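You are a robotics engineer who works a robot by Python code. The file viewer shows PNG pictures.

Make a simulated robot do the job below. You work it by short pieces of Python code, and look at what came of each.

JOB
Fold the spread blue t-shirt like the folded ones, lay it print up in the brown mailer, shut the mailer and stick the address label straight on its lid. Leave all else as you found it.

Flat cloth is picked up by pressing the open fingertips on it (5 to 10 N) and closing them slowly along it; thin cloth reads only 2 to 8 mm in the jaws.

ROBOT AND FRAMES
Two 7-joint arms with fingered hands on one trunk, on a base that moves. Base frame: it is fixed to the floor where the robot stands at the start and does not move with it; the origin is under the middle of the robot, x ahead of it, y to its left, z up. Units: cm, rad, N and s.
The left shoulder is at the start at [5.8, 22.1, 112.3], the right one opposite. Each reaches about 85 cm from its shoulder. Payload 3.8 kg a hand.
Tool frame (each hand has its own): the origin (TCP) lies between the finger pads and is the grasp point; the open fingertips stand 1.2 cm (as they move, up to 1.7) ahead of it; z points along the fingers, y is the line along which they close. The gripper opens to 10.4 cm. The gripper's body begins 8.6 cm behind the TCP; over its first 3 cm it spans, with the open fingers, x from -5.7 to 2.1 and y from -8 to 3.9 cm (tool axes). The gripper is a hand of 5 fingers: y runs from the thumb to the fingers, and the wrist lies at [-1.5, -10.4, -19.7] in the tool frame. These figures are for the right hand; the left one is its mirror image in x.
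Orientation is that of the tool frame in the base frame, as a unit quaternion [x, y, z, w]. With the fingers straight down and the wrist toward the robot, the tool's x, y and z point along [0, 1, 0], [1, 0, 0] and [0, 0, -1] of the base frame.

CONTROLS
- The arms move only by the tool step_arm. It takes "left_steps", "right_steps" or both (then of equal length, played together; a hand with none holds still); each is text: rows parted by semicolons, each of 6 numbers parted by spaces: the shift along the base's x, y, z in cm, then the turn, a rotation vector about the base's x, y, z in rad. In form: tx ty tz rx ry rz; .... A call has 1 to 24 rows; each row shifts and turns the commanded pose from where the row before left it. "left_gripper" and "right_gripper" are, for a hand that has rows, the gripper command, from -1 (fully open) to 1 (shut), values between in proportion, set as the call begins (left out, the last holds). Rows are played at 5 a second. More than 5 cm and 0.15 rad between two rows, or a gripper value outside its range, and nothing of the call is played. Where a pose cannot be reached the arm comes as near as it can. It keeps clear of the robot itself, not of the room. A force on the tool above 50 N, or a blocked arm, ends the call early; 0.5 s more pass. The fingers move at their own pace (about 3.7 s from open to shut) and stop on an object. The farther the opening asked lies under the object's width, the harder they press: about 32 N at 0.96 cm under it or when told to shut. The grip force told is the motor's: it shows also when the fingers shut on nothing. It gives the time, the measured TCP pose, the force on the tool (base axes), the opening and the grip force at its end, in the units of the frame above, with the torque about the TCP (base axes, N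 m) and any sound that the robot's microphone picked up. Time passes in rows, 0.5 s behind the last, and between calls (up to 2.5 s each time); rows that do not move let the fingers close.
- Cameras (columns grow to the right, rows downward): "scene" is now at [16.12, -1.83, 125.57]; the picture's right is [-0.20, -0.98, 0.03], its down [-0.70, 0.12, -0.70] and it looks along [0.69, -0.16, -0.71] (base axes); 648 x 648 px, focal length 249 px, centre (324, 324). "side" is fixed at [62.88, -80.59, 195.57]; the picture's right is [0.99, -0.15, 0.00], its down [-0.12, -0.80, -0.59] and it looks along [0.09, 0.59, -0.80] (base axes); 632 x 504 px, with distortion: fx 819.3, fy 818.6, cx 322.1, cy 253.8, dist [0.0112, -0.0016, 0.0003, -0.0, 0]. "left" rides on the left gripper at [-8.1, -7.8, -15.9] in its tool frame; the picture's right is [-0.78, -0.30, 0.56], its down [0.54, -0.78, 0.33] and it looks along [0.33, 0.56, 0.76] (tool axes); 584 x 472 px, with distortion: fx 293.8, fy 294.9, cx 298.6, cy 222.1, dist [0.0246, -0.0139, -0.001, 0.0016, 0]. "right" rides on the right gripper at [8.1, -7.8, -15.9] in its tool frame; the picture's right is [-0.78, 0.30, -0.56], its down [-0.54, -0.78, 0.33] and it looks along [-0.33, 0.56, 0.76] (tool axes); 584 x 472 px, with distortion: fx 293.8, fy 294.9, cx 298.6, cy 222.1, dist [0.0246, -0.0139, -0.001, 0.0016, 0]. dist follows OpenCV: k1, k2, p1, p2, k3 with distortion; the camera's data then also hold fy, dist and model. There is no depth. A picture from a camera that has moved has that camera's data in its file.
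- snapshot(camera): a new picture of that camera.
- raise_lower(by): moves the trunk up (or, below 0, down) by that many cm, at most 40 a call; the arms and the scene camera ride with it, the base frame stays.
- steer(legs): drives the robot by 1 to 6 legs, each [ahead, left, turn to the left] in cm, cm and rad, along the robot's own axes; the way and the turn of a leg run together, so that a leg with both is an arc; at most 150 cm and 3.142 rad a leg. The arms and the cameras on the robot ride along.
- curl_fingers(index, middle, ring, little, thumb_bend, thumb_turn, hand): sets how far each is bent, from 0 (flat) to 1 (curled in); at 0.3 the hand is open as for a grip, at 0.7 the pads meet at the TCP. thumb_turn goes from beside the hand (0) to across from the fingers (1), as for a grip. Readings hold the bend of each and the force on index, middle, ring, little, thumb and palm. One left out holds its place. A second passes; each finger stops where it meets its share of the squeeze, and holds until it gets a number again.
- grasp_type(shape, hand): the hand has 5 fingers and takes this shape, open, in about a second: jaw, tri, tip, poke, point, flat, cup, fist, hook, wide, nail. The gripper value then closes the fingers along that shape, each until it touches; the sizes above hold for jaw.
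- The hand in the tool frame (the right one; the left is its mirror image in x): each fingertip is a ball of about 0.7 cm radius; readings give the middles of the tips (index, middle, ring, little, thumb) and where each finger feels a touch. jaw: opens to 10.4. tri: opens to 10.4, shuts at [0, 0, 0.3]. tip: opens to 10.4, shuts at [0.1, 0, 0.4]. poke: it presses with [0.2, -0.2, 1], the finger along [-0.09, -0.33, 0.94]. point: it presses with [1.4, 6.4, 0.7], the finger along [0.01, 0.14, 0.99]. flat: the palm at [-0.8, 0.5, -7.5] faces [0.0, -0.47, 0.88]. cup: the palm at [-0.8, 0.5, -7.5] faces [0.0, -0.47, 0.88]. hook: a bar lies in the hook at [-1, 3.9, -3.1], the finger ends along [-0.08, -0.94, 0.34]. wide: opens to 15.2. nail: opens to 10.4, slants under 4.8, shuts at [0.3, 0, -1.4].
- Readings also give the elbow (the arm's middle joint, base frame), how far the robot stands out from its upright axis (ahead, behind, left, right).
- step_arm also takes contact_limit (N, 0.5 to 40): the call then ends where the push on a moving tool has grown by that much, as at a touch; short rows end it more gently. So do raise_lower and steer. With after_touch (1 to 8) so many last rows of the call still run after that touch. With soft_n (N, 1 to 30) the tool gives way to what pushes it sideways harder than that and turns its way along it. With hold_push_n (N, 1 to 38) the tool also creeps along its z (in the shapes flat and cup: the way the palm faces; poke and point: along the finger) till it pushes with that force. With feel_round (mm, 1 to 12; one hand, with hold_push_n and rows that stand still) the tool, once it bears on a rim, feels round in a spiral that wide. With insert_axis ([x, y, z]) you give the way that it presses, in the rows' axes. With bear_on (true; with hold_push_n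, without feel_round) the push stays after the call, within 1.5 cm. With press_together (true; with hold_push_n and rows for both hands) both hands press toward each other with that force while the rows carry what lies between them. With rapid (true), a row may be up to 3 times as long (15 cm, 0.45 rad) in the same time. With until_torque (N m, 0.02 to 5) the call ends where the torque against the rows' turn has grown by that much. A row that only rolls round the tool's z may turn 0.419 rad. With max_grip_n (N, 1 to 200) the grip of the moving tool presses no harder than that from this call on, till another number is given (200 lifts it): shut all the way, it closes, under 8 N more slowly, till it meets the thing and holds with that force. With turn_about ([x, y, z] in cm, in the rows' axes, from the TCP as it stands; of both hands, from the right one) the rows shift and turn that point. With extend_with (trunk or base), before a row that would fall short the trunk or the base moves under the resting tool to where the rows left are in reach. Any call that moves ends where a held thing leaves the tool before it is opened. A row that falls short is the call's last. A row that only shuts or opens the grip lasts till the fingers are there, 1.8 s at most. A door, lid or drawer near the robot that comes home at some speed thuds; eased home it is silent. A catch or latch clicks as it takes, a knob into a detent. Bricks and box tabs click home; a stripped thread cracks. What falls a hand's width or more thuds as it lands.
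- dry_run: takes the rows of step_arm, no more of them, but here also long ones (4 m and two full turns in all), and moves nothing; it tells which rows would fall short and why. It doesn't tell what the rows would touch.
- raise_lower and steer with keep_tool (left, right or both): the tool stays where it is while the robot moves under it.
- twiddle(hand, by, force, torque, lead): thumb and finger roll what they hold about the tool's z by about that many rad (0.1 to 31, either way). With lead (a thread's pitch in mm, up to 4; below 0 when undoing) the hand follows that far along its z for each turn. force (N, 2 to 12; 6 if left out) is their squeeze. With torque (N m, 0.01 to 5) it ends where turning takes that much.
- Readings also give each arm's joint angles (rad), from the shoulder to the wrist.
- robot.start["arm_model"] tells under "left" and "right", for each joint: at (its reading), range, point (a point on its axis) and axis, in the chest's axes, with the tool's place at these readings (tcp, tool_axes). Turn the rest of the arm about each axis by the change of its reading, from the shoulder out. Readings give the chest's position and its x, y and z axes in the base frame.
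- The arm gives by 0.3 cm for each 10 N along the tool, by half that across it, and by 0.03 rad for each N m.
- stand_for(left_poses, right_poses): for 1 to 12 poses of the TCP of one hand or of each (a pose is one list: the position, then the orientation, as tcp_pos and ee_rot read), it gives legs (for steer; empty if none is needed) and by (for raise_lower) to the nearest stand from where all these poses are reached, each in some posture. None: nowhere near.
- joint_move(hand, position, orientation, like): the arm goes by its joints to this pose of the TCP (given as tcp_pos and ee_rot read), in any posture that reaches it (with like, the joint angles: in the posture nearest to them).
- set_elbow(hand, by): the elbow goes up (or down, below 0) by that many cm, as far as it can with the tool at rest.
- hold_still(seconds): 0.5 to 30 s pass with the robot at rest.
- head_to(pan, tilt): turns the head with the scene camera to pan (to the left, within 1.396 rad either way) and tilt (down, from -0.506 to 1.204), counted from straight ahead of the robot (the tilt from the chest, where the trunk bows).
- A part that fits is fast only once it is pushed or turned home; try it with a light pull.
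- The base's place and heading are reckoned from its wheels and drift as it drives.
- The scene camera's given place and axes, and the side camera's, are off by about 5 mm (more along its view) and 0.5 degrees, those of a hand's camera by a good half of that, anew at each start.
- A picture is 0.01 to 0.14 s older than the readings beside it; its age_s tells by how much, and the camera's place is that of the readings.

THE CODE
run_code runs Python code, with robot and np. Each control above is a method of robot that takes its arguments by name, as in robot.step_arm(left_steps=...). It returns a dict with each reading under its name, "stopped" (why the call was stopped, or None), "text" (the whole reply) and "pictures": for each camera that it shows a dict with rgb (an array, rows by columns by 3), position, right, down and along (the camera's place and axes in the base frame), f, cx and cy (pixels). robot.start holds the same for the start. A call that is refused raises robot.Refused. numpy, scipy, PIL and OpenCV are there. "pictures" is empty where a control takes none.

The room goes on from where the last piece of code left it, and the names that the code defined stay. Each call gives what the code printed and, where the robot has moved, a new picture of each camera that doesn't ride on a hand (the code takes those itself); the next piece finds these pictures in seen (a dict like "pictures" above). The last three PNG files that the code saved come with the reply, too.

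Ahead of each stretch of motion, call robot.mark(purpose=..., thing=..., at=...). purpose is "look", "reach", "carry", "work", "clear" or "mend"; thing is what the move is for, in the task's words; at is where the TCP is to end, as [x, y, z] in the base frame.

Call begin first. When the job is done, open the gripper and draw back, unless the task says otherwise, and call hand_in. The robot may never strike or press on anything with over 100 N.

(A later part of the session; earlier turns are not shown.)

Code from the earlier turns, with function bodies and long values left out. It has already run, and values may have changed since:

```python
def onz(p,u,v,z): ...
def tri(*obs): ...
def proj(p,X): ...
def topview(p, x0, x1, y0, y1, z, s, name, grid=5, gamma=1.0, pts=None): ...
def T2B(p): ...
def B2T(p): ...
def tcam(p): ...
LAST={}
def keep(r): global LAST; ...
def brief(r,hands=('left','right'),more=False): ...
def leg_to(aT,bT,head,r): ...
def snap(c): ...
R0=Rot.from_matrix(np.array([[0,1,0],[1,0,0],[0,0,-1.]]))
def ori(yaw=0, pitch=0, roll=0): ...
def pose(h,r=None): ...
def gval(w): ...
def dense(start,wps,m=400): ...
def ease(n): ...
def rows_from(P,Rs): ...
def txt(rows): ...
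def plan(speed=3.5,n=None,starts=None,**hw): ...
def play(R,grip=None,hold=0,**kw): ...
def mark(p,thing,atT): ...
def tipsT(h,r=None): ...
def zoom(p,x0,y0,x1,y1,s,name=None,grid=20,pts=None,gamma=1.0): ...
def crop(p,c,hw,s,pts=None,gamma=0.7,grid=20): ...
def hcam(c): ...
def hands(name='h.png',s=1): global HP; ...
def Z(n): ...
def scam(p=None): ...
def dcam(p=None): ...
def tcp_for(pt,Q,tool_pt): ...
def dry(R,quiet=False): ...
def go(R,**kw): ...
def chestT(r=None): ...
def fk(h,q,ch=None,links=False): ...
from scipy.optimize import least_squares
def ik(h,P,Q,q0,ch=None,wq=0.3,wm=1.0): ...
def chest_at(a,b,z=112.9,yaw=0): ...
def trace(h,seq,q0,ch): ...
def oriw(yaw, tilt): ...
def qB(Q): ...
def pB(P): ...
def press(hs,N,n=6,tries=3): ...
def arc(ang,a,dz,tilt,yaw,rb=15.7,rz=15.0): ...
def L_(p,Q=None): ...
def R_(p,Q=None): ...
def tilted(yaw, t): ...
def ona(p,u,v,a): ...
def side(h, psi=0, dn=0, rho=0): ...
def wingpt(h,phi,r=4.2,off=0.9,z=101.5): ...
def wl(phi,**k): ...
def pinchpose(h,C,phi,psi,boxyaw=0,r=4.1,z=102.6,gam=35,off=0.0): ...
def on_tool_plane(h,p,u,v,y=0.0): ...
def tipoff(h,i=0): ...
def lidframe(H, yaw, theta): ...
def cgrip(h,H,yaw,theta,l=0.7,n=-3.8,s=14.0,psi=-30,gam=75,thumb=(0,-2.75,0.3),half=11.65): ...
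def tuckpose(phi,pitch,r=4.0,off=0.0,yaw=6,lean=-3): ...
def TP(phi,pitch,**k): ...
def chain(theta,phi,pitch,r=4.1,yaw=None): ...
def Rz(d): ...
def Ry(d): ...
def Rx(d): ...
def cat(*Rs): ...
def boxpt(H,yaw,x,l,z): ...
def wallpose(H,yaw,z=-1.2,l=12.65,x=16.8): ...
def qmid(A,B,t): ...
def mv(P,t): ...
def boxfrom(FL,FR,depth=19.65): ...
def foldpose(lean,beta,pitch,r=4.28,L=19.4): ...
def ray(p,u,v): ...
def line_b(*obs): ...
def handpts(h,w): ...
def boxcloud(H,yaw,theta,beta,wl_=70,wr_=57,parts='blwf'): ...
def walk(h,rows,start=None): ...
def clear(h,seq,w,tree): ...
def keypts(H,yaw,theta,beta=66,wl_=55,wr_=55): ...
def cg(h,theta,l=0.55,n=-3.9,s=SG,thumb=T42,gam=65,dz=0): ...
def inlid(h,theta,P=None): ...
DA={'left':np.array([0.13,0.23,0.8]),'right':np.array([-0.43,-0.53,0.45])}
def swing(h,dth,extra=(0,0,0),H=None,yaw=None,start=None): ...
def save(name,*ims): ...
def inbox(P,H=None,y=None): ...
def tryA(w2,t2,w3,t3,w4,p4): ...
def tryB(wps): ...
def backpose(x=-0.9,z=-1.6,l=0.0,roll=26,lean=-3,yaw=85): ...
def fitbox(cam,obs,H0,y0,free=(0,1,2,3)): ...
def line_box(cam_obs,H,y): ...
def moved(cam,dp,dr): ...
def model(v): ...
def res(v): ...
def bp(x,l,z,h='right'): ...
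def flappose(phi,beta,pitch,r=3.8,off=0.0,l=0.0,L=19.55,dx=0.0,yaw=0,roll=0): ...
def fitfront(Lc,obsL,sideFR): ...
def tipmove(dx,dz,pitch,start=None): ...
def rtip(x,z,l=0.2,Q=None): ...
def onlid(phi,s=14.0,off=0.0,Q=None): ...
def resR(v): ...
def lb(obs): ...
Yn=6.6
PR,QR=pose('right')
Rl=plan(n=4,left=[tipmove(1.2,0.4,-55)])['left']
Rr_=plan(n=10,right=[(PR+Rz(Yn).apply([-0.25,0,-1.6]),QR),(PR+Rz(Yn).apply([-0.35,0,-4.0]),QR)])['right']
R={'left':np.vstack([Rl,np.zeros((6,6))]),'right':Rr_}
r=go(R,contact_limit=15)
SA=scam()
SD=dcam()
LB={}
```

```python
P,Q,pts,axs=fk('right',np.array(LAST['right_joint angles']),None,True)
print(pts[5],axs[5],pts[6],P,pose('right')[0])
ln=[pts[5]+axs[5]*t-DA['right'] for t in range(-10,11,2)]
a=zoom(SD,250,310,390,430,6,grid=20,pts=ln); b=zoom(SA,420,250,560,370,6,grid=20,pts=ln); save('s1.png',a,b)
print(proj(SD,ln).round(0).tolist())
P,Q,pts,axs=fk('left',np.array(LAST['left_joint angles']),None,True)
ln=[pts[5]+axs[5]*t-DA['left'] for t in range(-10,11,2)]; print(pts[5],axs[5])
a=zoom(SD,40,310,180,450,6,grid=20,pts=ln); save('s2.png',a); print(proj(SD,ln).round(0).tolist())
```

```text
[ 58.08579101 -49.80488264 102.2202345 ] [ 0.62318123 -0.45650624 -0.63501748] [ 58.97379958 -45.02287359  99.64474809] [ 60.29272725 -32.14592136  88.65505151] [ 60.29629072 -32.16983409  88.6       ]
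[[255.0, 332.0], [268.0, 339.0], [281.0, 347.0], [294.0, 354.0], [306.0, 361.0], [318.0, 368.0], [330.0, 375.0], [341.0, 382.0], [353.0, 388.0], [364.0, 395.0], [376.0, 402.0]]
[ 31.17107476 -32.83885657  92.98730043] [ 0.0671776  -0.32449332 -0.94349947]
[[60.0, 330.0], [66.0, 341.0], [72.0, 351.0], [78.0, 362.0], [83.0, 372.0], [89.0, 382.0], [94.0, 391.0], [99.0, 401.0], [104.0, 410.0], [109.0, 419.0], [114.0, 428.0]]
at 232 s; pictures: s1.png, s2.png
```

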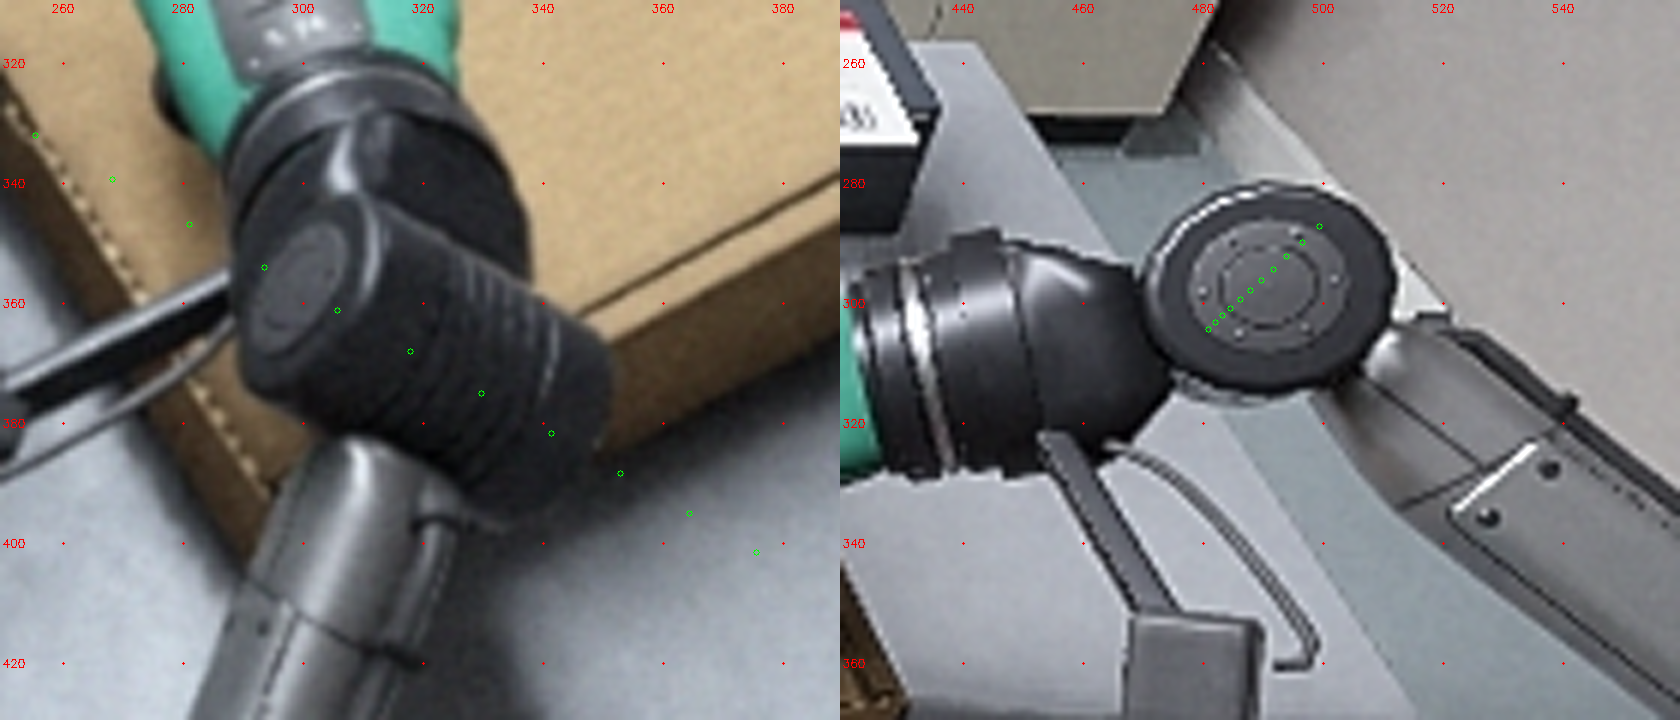

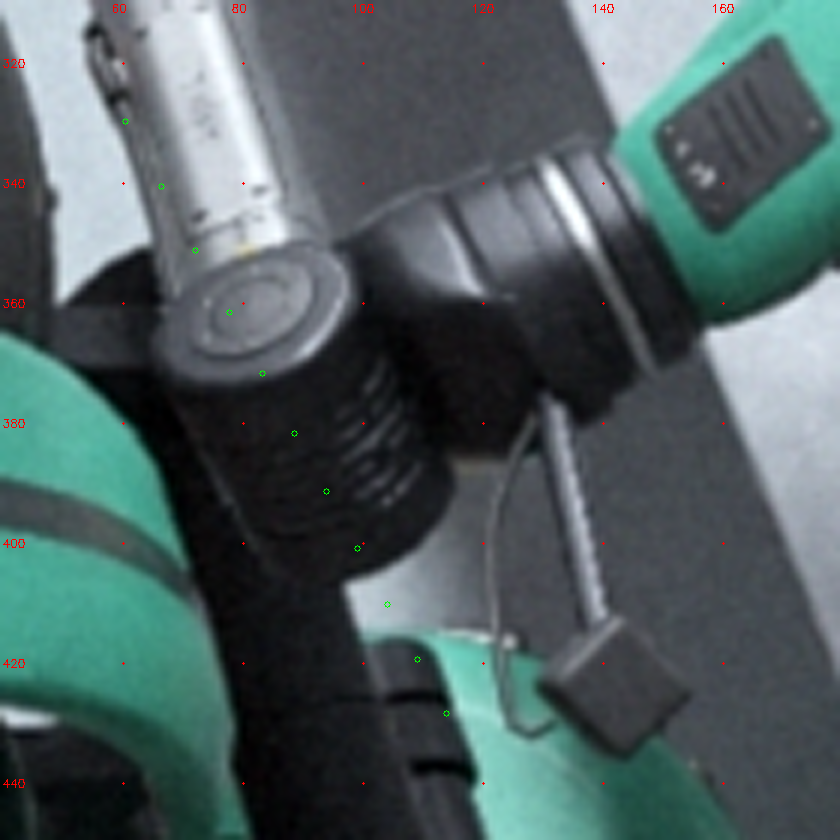

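```python
PR,QR=pose('right'); PL,QL=pose('left')
QG=ori(0,-55); PG=np.array([86.9,-50.5,89.0])   # pinch point, first guess (right arm frame)
preG=(tcp_for(PG+[-4.5,0,1.6],QG,(0,0,0.3)),QG)
QS=Rz(Yn)*Rx(-22)*Ry(-8)*Rz(-85)*R0; sb=(np.array([68,-14,100.]),QS)
Rr_=plan(speed=3.3,right=[(PR+[0.8,-0.6,4.5],qmid(QR,QG,0.04)),(np.array([73,-41,95.]),qmid(QR,QG,0.55)),preG])['right']
n=len(Rr_)
Rl=plan(n=n+1,left=[(PL+[3.0,0.5,3.5],QL),(np.array([63,-27,96.]),qmid(QL,QS,0.25)),sb])['left']
R={'right':np.vstack([Rr_,np.zeros((4,6))]),'left':np.vstack([np.zeros((3,6)),Rl])}
Hn=np.array([75.5,-29.75,87.65]); Yn=6.2; T=boxcloud(Hn,Yn,90,90,90,90)
OFF={'left':np.array([-0.4,0,0.7]),'right':np.array([-0.5,-0.5,0.5])}
sl,sr=walk('left',R['left']),walk('right',R['right'])
print(clear('left',sl,0,T)); print(clear('right',sr,2,T))
def gap(a,b):
    Xa,ra=handpts('left',2); Xb,rb=handpts('right',2); A=a[0]+a[1].apply(Xa); B=b[0]+b[1].apply(Xb)
    return round(float((np.linalg.norm(A[:,None]-B[None],axis=2)-ra[:,None]-rb[None]).min()),1)
print([gap(a,b) for a,b in zip(sl,sr)]); dry(R)
```

```text
[1.8, 1.8, 1.8, 1.8, 3.3, 4.5, 5.2, 5.7, 6.3, 6.8, 7.3, 7.8, 8.2, 8.7, 9.1, 9.5, 9.9, 10.4, 10.8, 11.0]
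[0.1, 2.7, 3.5, 4.0, 4.3, 4.5, 4.6, 4.7, 4.7, 4.5, 4.2, 4.1, 4.8, 3.8, 2.8, 2.4, 2.4, 2.4, 2.4, 2.4]
[3.9, 4.8, 5.8, 6.6, 6.6, 5.7, 6.3, 8.0, 10.4, 13.0, 15.6, 16.2, 16.8, 17.7, 18.8, 20.1, 21.3, 22.6, 23.5, 23.9]
dry 20 rows: every row is in reach
at 232 s; pictures: scene, side
```

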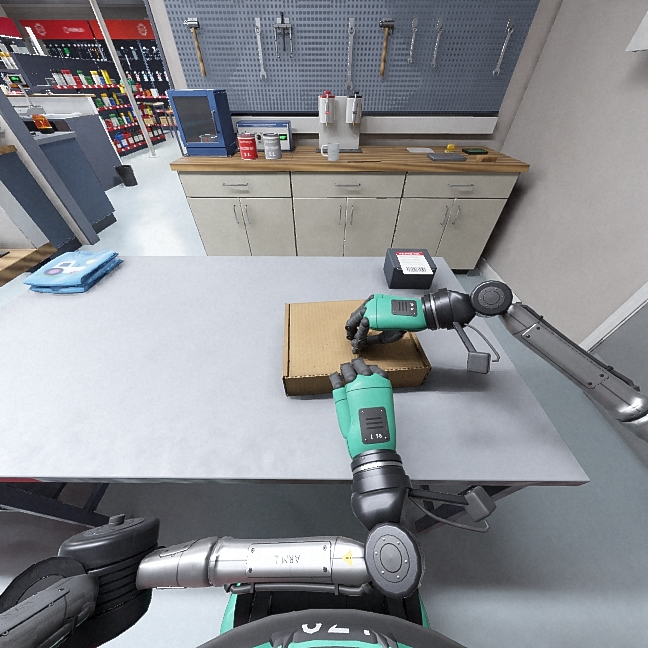

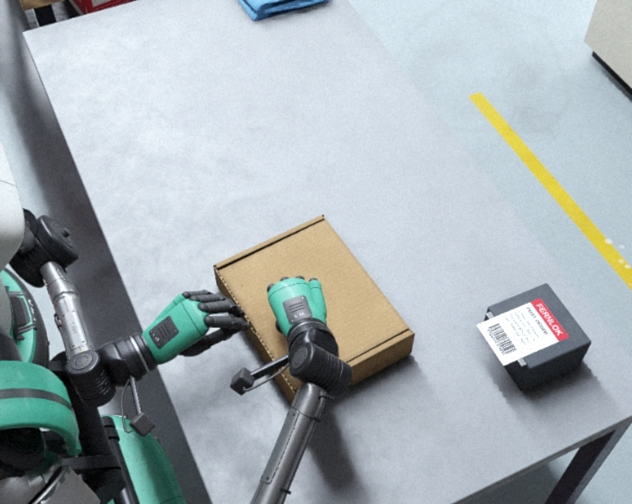

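```python
R['right'][1,2]+=0.6
mark('reach','address label',PG)
r=go(R,grip={'right':gval(2.8)}); brief(r)
SA=scam(); SD=dcam(); hands('h.png'); L=HP['left']; Rc_=HP['right']
zoom(SD,190,150,610,440,3,'s2.png',grid=20,gamma=0.7,pts=list(tipsT('right')))
zoom(Rc_,130,100,420,380,4,'s1.png',grid=20,gamma=0.7,pts=list(tipsT('right')))
```

```text
t 236.3 stopped: None
  left tcpT [ 68.05 -14.03 100.13] F_T [0.3 0.  0.7] w 0.0 gf 3.7 ff [0.0, 0.0, 0.1, 0.1, 0.2, 0.0]
  right tcpT [ 82.25 -50.53  90.72] F_T [ 0.9 -0.1  0.6] w 2.7 gf 0.1 ff [0.0, 0.0, 0.0, 0.0, 0.0, 0.0]
  > left joints allow a turn about the tool's z of: [2.443, -3.316]
  > right joints allow a turn about the tool's z of: [0.349, -0.873]
at 236 s; pictures: scene, side, h.png, s2.png, s1.png
```

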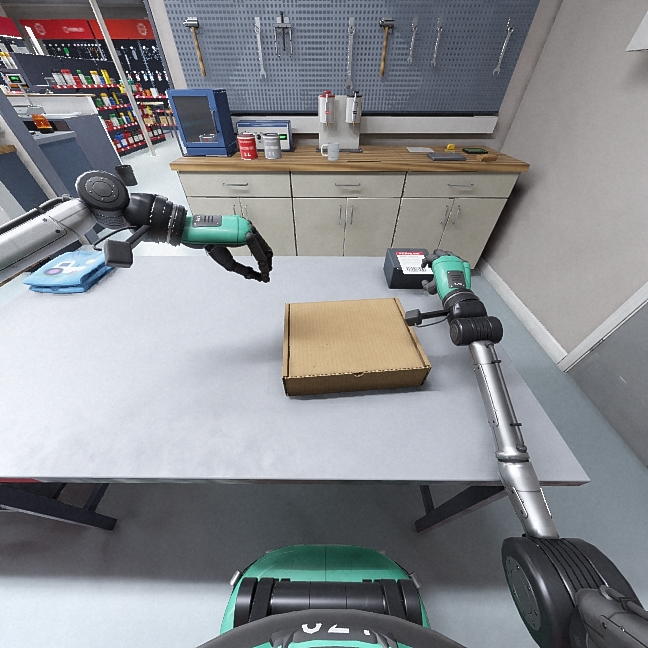

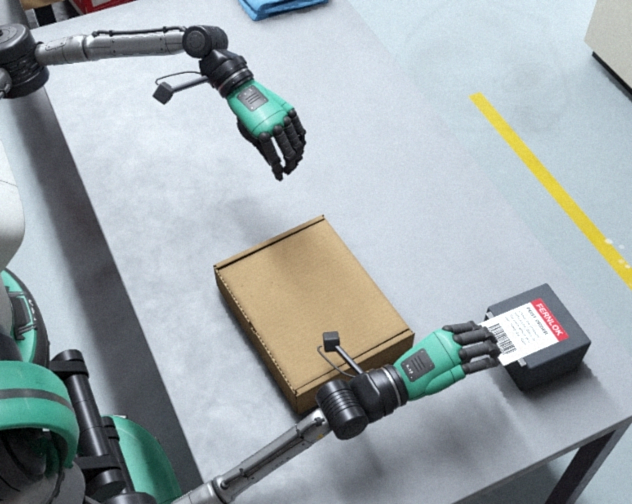

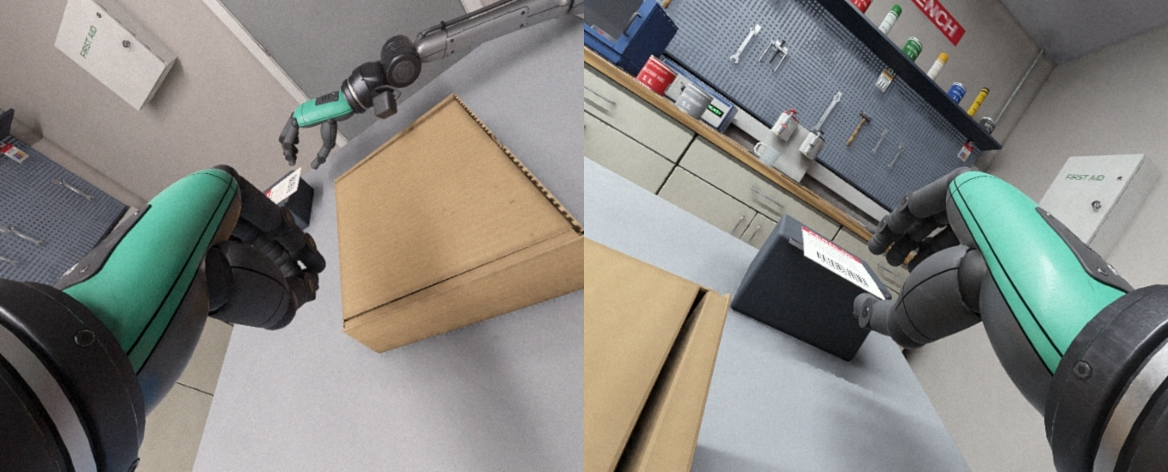

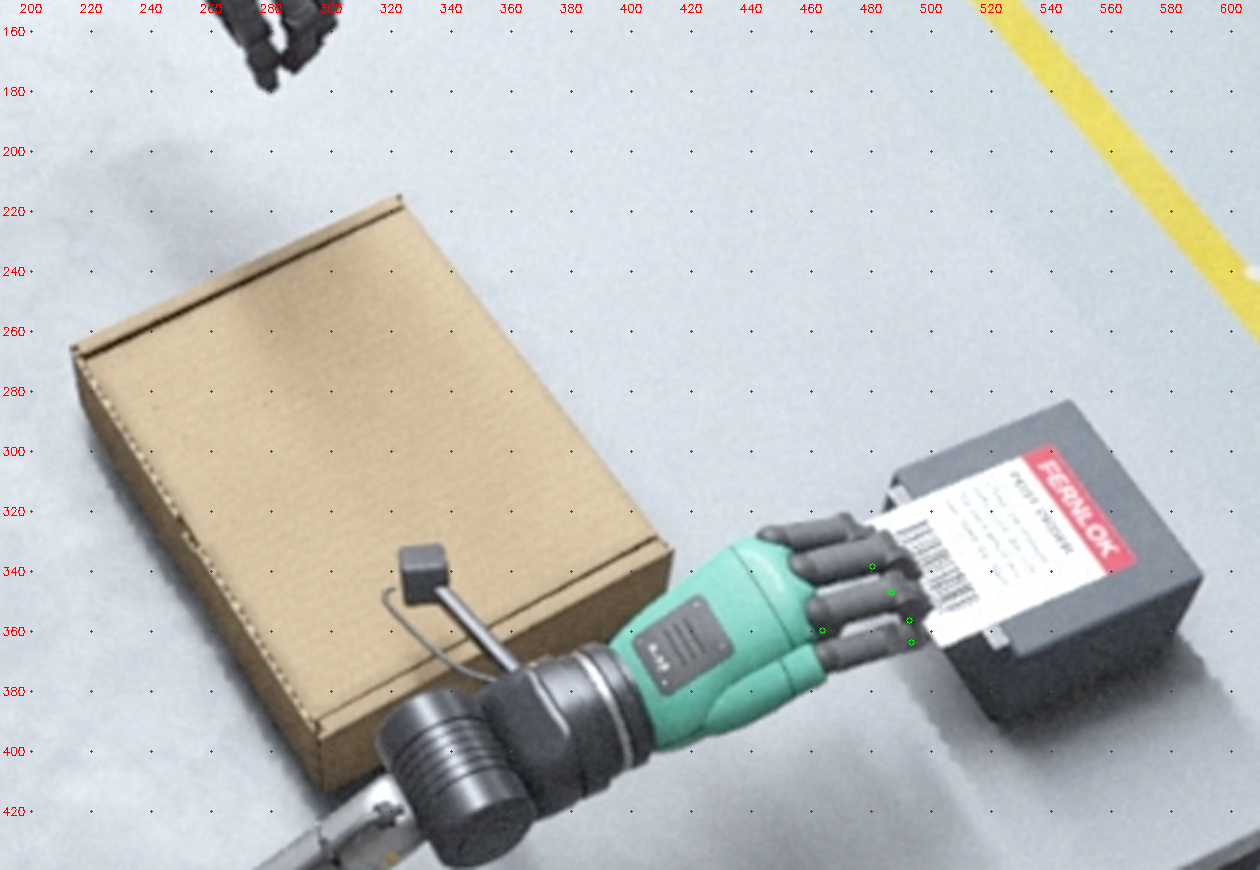

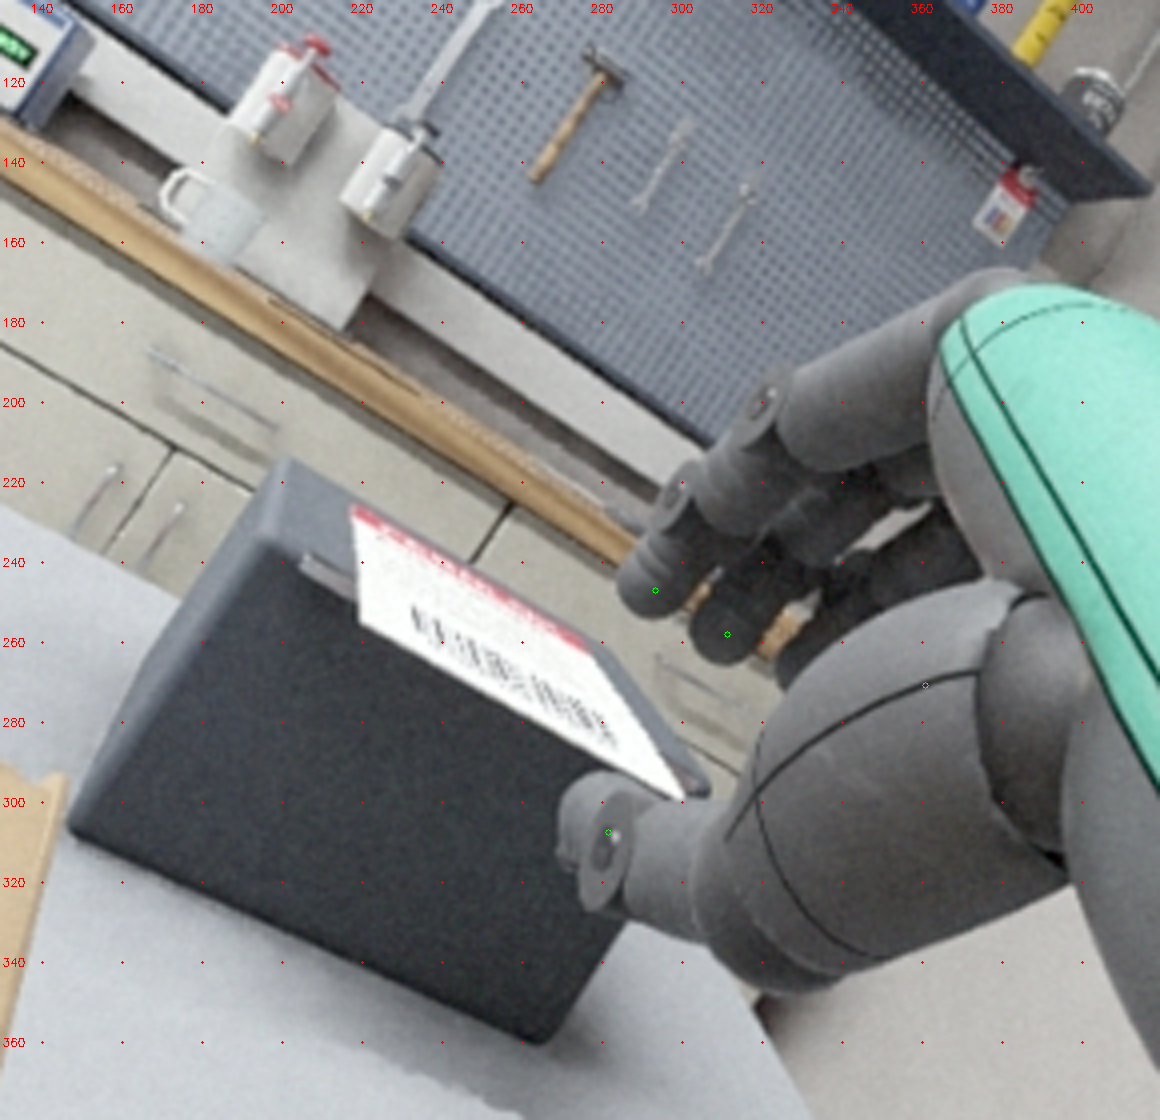

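```python
mod=dict(nL=(0,3.83,0),nR=(0,-3.83,0),fL=(11.3,3.83,0.1),fR=(11.3,-3.83,0.1),dLb=(3.3,5.8,-7.1),dRb=(3.3,-5.85,-7.1))
ob=dict(nL=(219.5,255),nR=(301,299.5),fL=(216.5,225.5),fR=(274,258),dLb=(146,307),dRb=(266,361))
def rs(v): return np.concatenate([proj(Rc_,v[:3]+Rz(v[3]).apply(np.array(mod[k])*v[4]))[0]-ob[k] for k in ob]+[[(v[4]-1)/0.01]])
s=least_squares(rs,[85.5,-50.5,89,0,1]); print(s.x.round(2),s.fun.round(1))
for k,uv in dict(nL=(475.7,324.3),nR=(502.8,365.7)).items(): print(k,tri((Rc_,*ob[k]),(SD,*uv)))
for z in (88.8,89.0,89.2,89.4): print(z,onz(Rc_,*ob['nL'],z).round(2),onz(Rc_,*ob['nR'],z).round(2))
print('table pts',onz(Rc_,146,307,81.9).round(2),onz(Rc_,266,361,81.9).round(2))
print(tipsT('right').round(2), Rc_['position'])
zoom(L,250,90,360,240,7,'s1.png',grid=20,gamma=0.7,pts=list(tipsT('right')))
zoom(SD,440,300,540,390,10,'s2.png',grid=10,gamma=0.7,pts=list(tipsT('right')))
```

```text
[ 85.78 -50.23  88.63   0.36   1.  ] [ 0.1  0.4  0.7  3.5  0.4 -1.8 -0.3  0.9  0.1 -2.5 -1.3 -0.9  0. ]
nL (array([ 85.92, -46.25,  88.71]), [0.17, 0.17])
nR (array([ 85.82, -53.82,  88.86]), [0.02, 0.02])
88.8 [ 85.15 -46.26  88.8 ] [ 86.02 -53.94  88.8 ]
89.0 [ 84.31 -46.1   89.  ] [ 85.15 -53.47  89.  ]
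89.2 [ 83.47 -45.94  89.2 ] [ 84.28 -53.    89.2 ]
89.4 [ 82.64 -45.79  89.4 ] [ 83.4  -52.53  89.4 ]
table pts [ 87.96 -44.42  81.9 ] [ 88.34 -55.78  81.9 ]
[[ 83.82 -49.95  92.17]
 [ 83.86 -51.58  92.22]
 [ 83.65 -53.39  92.56]
 [ 82.72 -54.81  93.47]
 [ 81.23 -50.56  88.85]] [ 64.7505128  -42.44816594  93.67      ]
at 236 s; pictures: s1.png, s2.png
```

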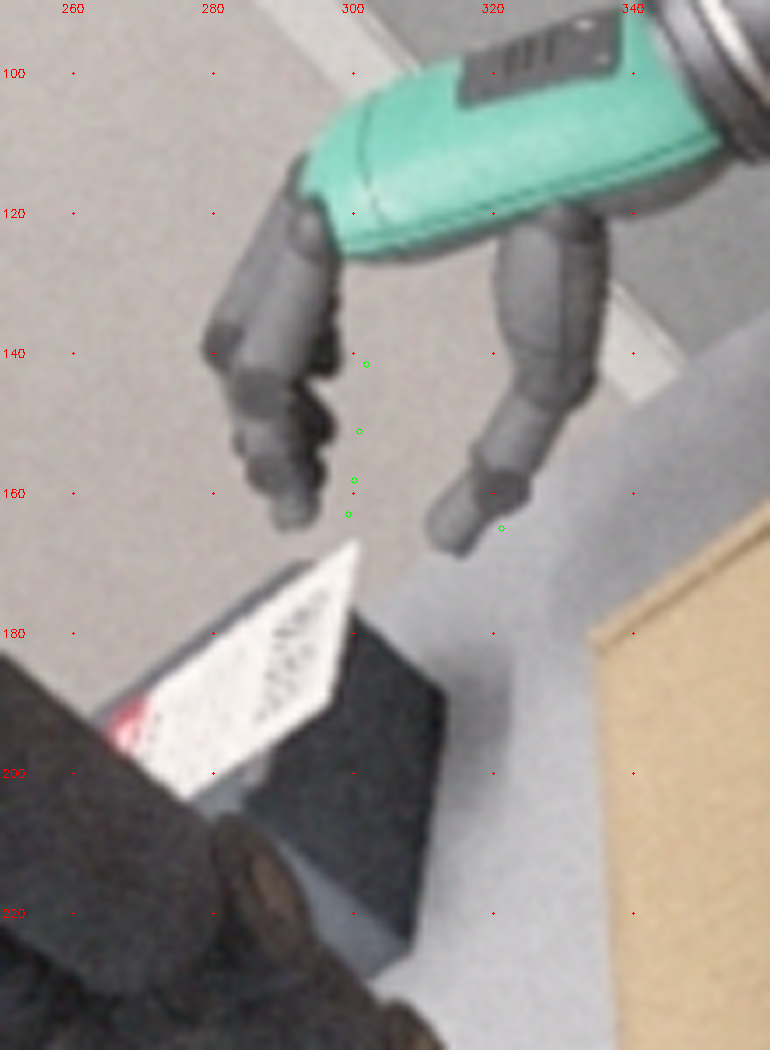

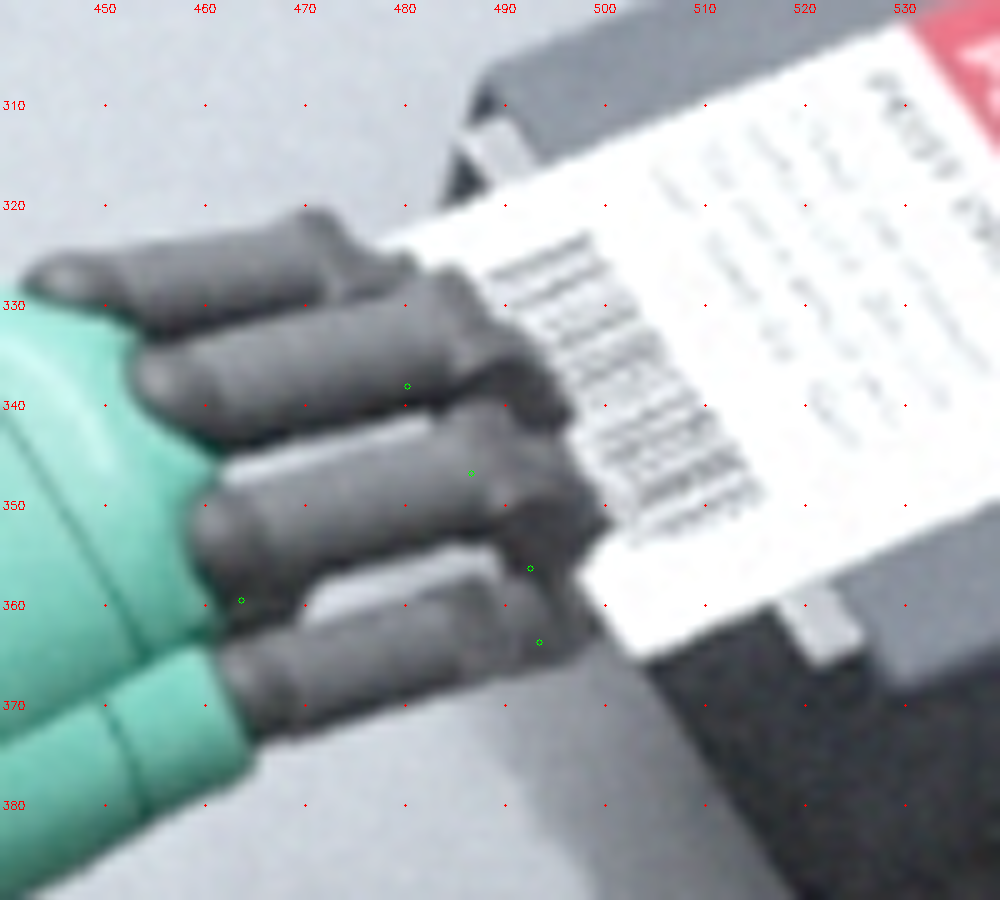

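```python
tp=tipsT('right')
def rs(v): c=moved(L,v,np.zeros(3)); return np.concatenate([proj(c,tp[0])[0]-(291.5,162),proj(c,tp[4])[0]-(314,165.5),v*0.5])
s=least_squares(rs,np.zeros(3)); Lm=moved(L,s.x,np.zeros(3)); print(s.x.round(2),s.fun.round(1))
print(tri((Lm,301,166.5),(Rc_,301,299.5)),tri((Lm,296.5,190),(Rc_,219.5,255)))
print('bar L',tri((Lm,287,199),(Rc_,205,240)))
```

```text
[-0.78 -0.5  -1.19] [ 0.2  0.7 -0.2 -0.7 -0.4 -0.3 -0.6]
(array([ 85.2 , -53.49,  88.97]), [0.03, 0.03]) (array([ 85.32, -46.28,  88.73]), [0.03, 0.03])
bar L (array([ 87.6 , -45.18,  88.74]), [0.1, 0.1])
at 236 s; pictures: none, as the robot has not moved
```

```python
PG=np.array([86.7,-49.9,88.9]); G=(tcp_for(PG,QG,(0,0,0.3)),QG)
r=go(plan(n=7,right=[(G[0]+[-2.4,-0.1,0.1],QG),G])); brief(r,('right',))
hands('h.png'); L=HP['left']; Rc_=HP['right']
a=zoom(L,240,100,350,230,6,grid=20,gamma=0.7); b=zoom(Rc_,190,180,390,375,4,grid=20,gamma=0.7); save('s1.png',a,b)
```

```text
t 238.1 stopped: None
  right tcpT [ 86.51 -49.91  89.13] F_T [1.  0.1 0.6] w 2.7 gf 0.1 ff [0.0, 0.0, 0.0, 0.0, 0.0, 0.1]
  > right joints allow a turn about the tool's z of: [0.349, -5.411]
at 238 s; pictures: scene, side, h.png, s1.png
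```

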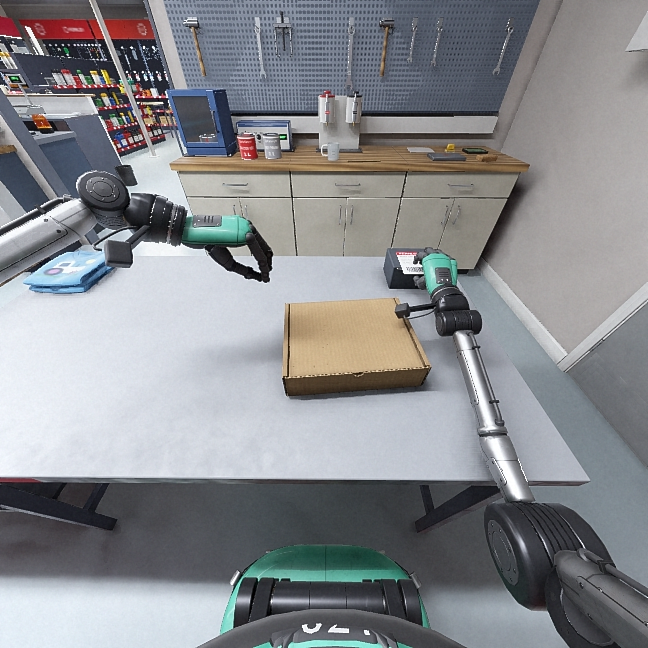

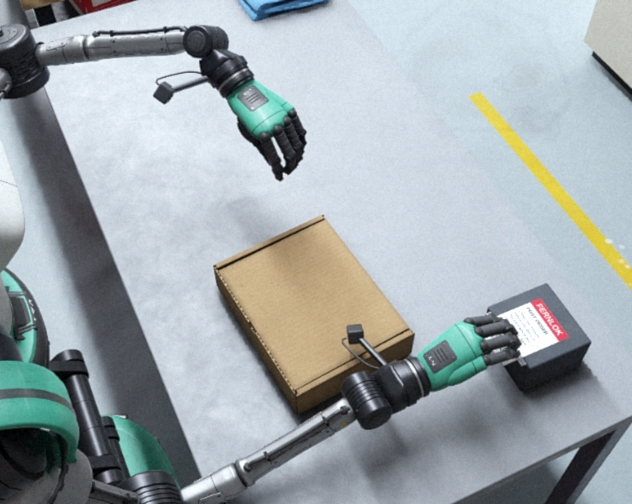

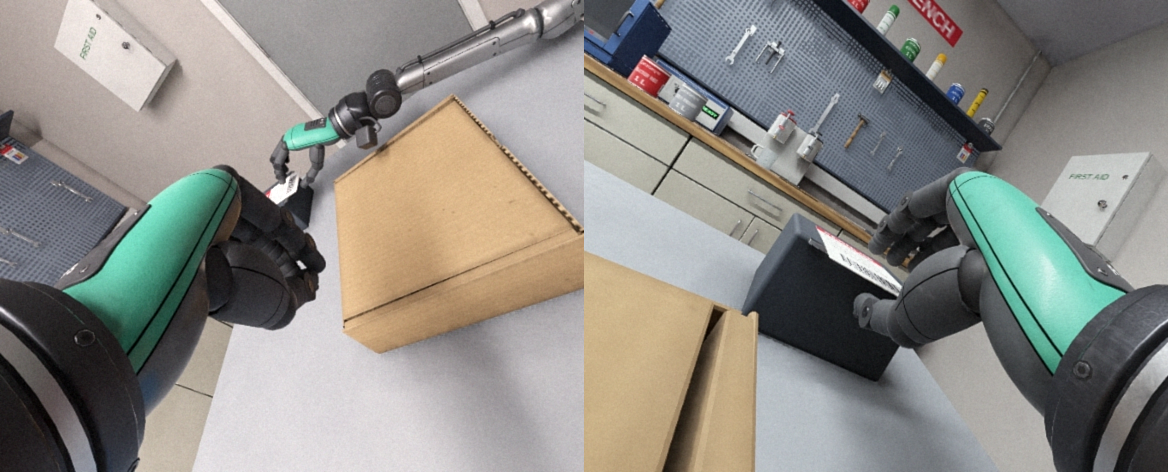

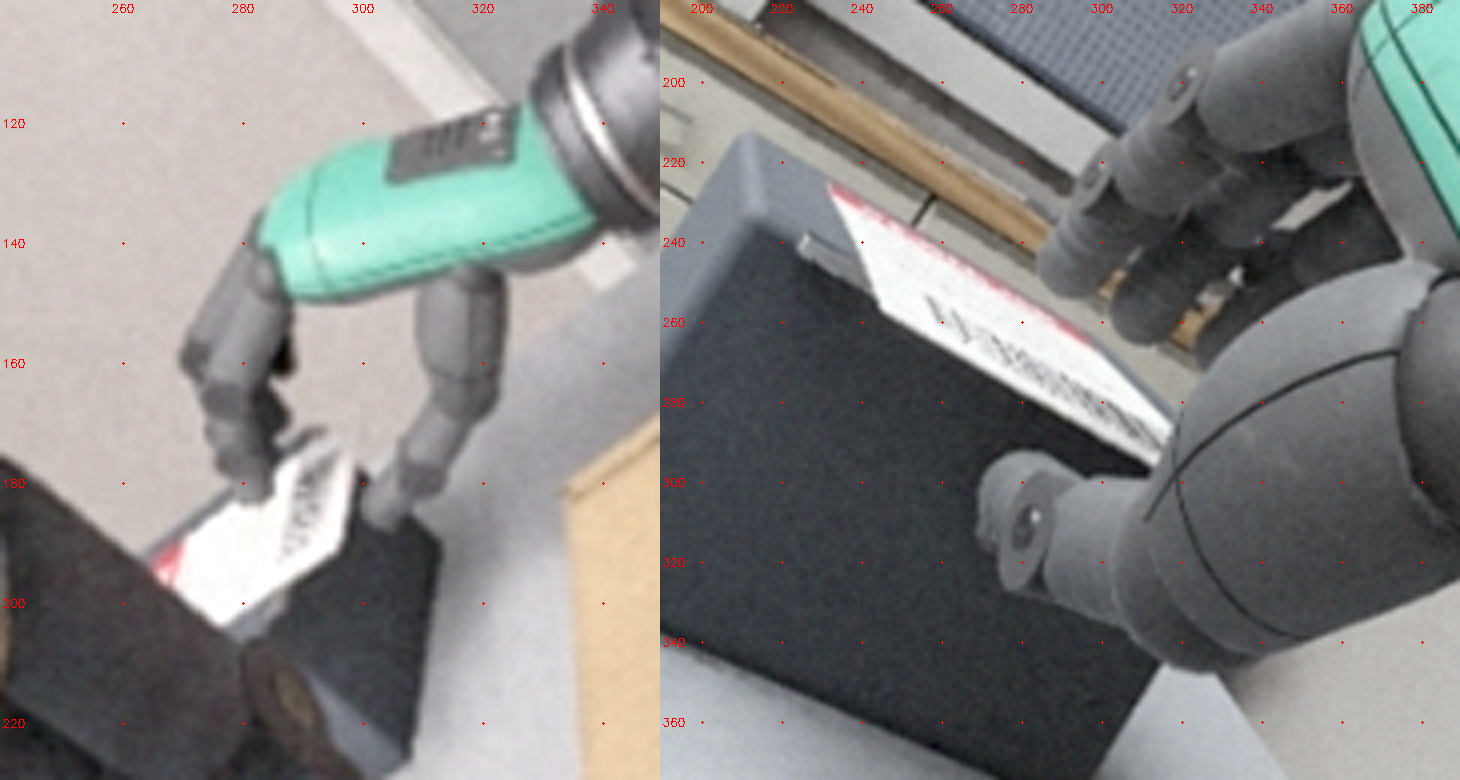

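```python
r=keep(robot.step_arm(right_steps=Z(2),right_gripper=1,max_grip_n=10)); brief(r,('right',))
print(LAST['right_fingertips'])
hands('h.png'); L=HP['left']; Rc_=HP['right']
a=zoom(L,240,100,350,230,6,grid=20,gamma=0.7); b=zoom(Rc_,190,180,390,375,4,grid=20,gamma=0.7); save('s1.png',a,b)
SD=dcam(); zoom(SD,440,270,600,400,7,'s2.png',grid=10,gamma=0.7)
```

```text
t 240.1 stopped: None
  right tcpT [ 86.43 -49.87  89.36] F_T [ 1.  -0.1  4. ] w 0.0 gf 10.2 ff [4.2, 3.7, 5.4, 0.0, 8.9, 0.0]
  > left_mean force: [0.17, -0.02, 0.67]
  > right_mean force: [0.61, 0.23, 1.88]
  > right_touch: [[0.5, 0.09, 0.54], [-1.16, 0.12, 0.75], [-2.95, -0.03, 0.43], -, [-0.03, -0.29, -0.36]]
  > right joints allow a turn about the tool's z of: [0.349, -5.411]
[[0.61, 0.56, 0.39], [-1.16, 0.65, 0.4], [-2.79, 0.43, 0.09], [-4.29, 0.3, -1.16], [0.06, -0.65, 0.26]]
at 240 s; pictures: scene, side, h.png, s1.png, s2.png
```

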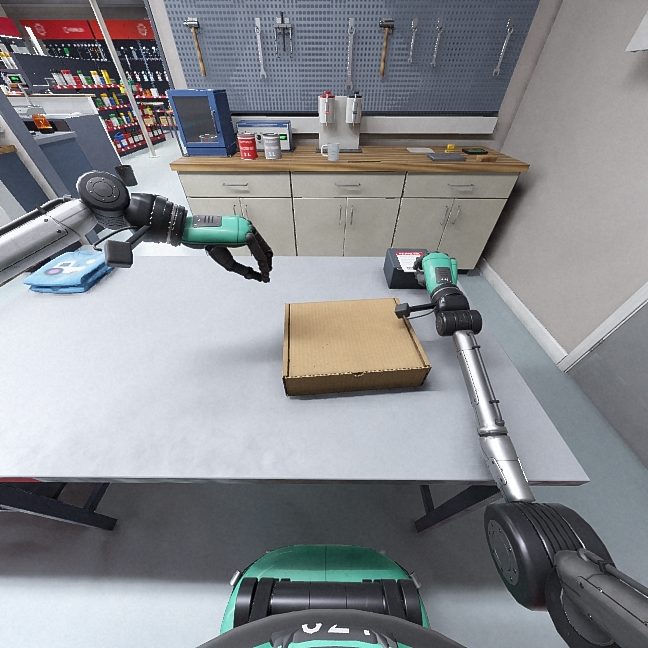

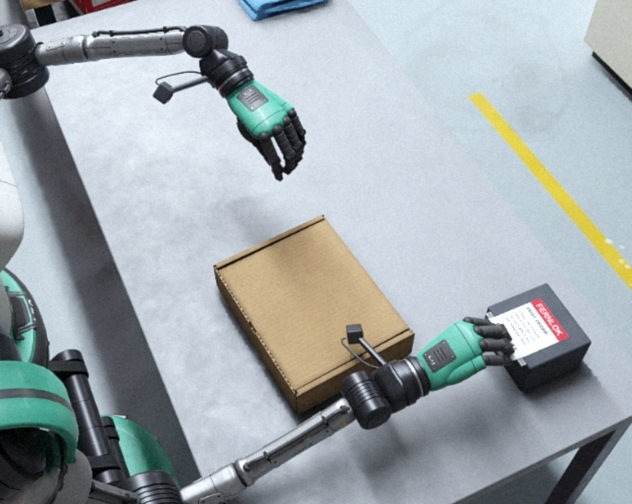

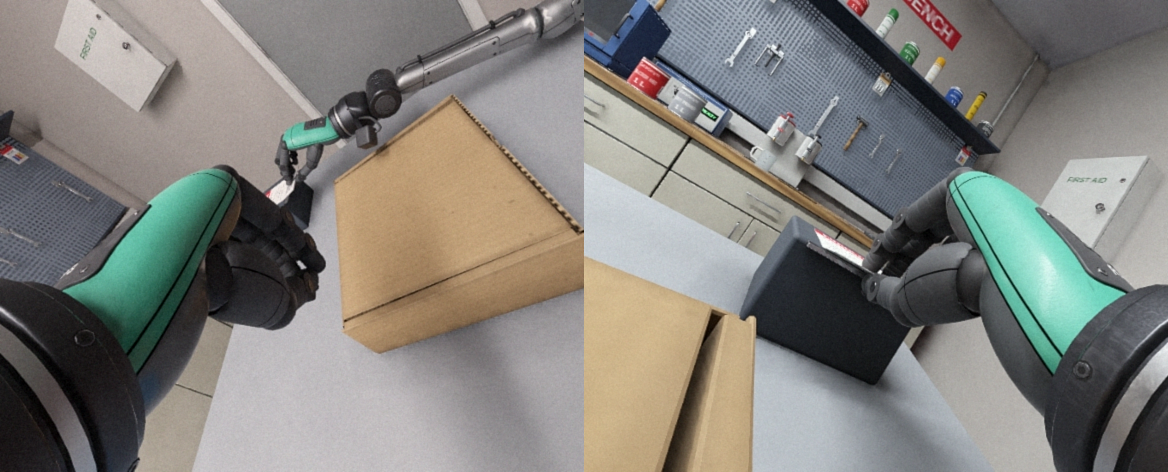

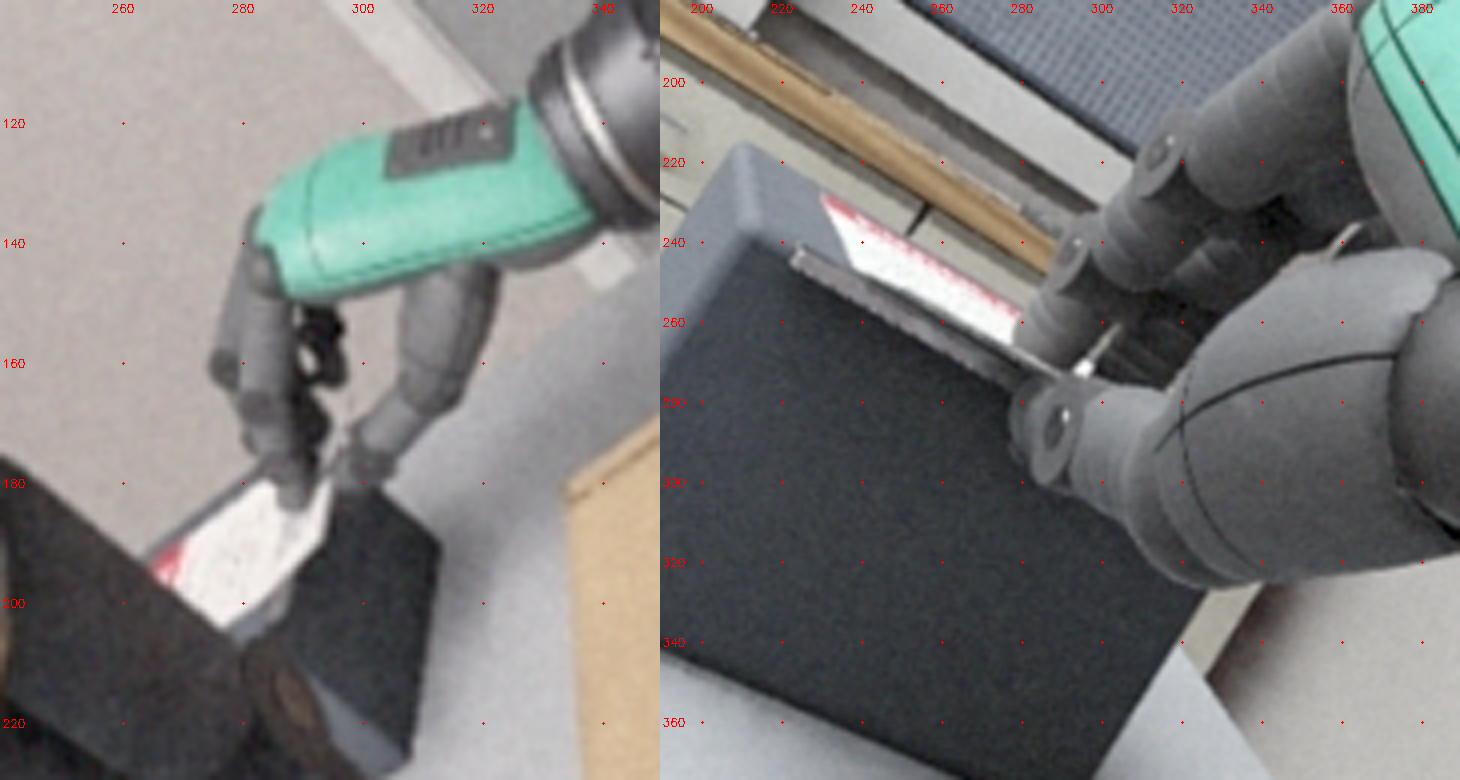

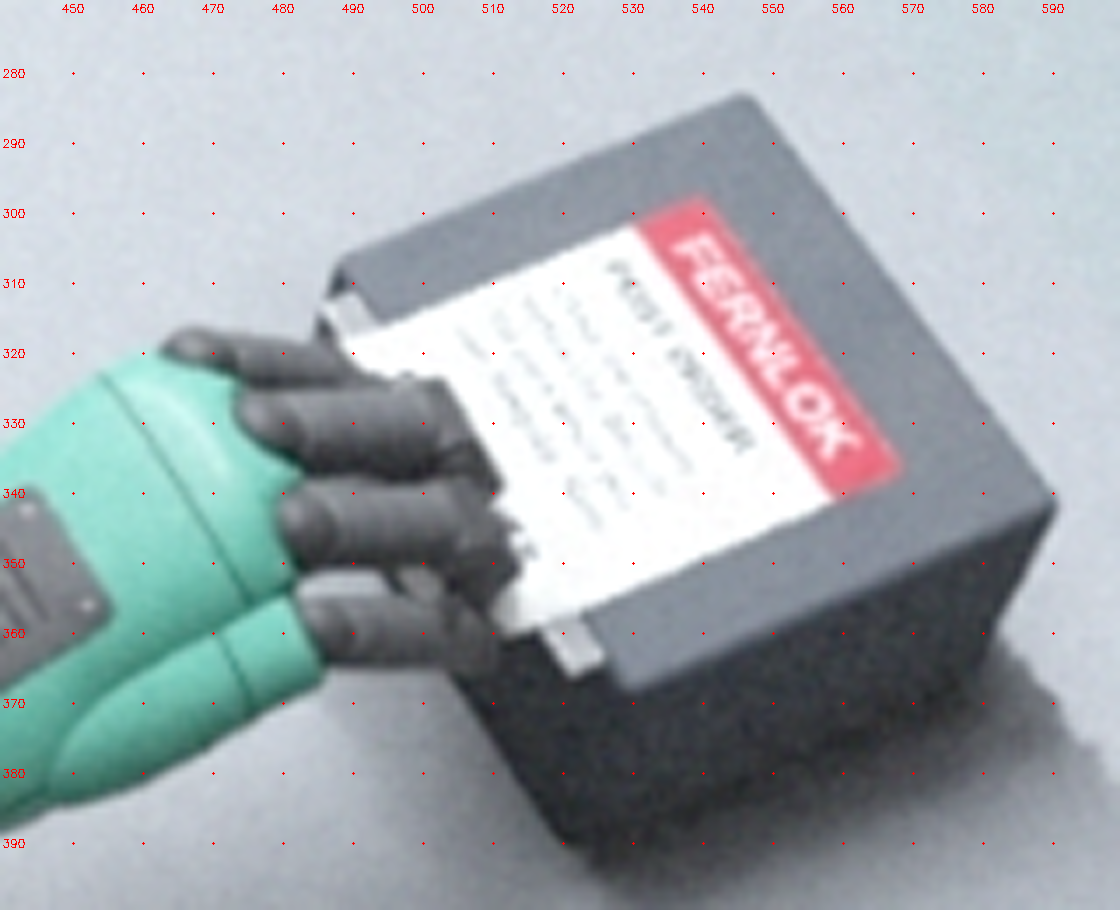

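```python
PR,QR=pose('right'); c=PR+QR.apply([0,0,0.3])
def pk(p,pitch,yaw=0): Q=ori(yaw,pitch); return (tcp_for(p,Q,(0,0,0.3)),Q)
W=[pk(c+[0.55,0,1.3],-52),pk(c+[2.3,0,4.6],-46),pk(c+[4.4,0,8.6],-44),pk(c+[4.6,0,10.6],-48)]
mark('work','address label, peel',W[-1][0])
r=go(plan(n=14,right=W),contact_limit=8); brief(r,('right',))
SA=scam(); SD=dcam(); hands('h.png'); L=HP['left']; Rc_=HP['right']
a=zoom(L,190,50,370,240,4.2,grid=20,gamma=0.7); b=zoom(Rc_,130,180,390,420,3.3,grid=20,gamma=0.7); save('s1.png',a,b)
zoom(SD,440,230,620,400,6,'s2.png',grid=10,gamma=0.7)
```

```text
t 245.5 stopped: None
  right tcpT [ 91.11 -49.92  99.7 ] F_T [ 0.4 -0.   0.2] w 0.0 gf 9.9 ff [4.6, 2.8, 0.0, 0.0, 8.1, 0.1]
  > right_touch: [[0.63, 0.09, 0.21], [-1.0, -0.01, 0.38], -, -, [0.01, -0.02, 0.28]]
  > right joints allow a turn about the tool's z of: [2.443, -2.094]
at 246 s; pictures: scene, side, h.png, s1.png, s2.png
```

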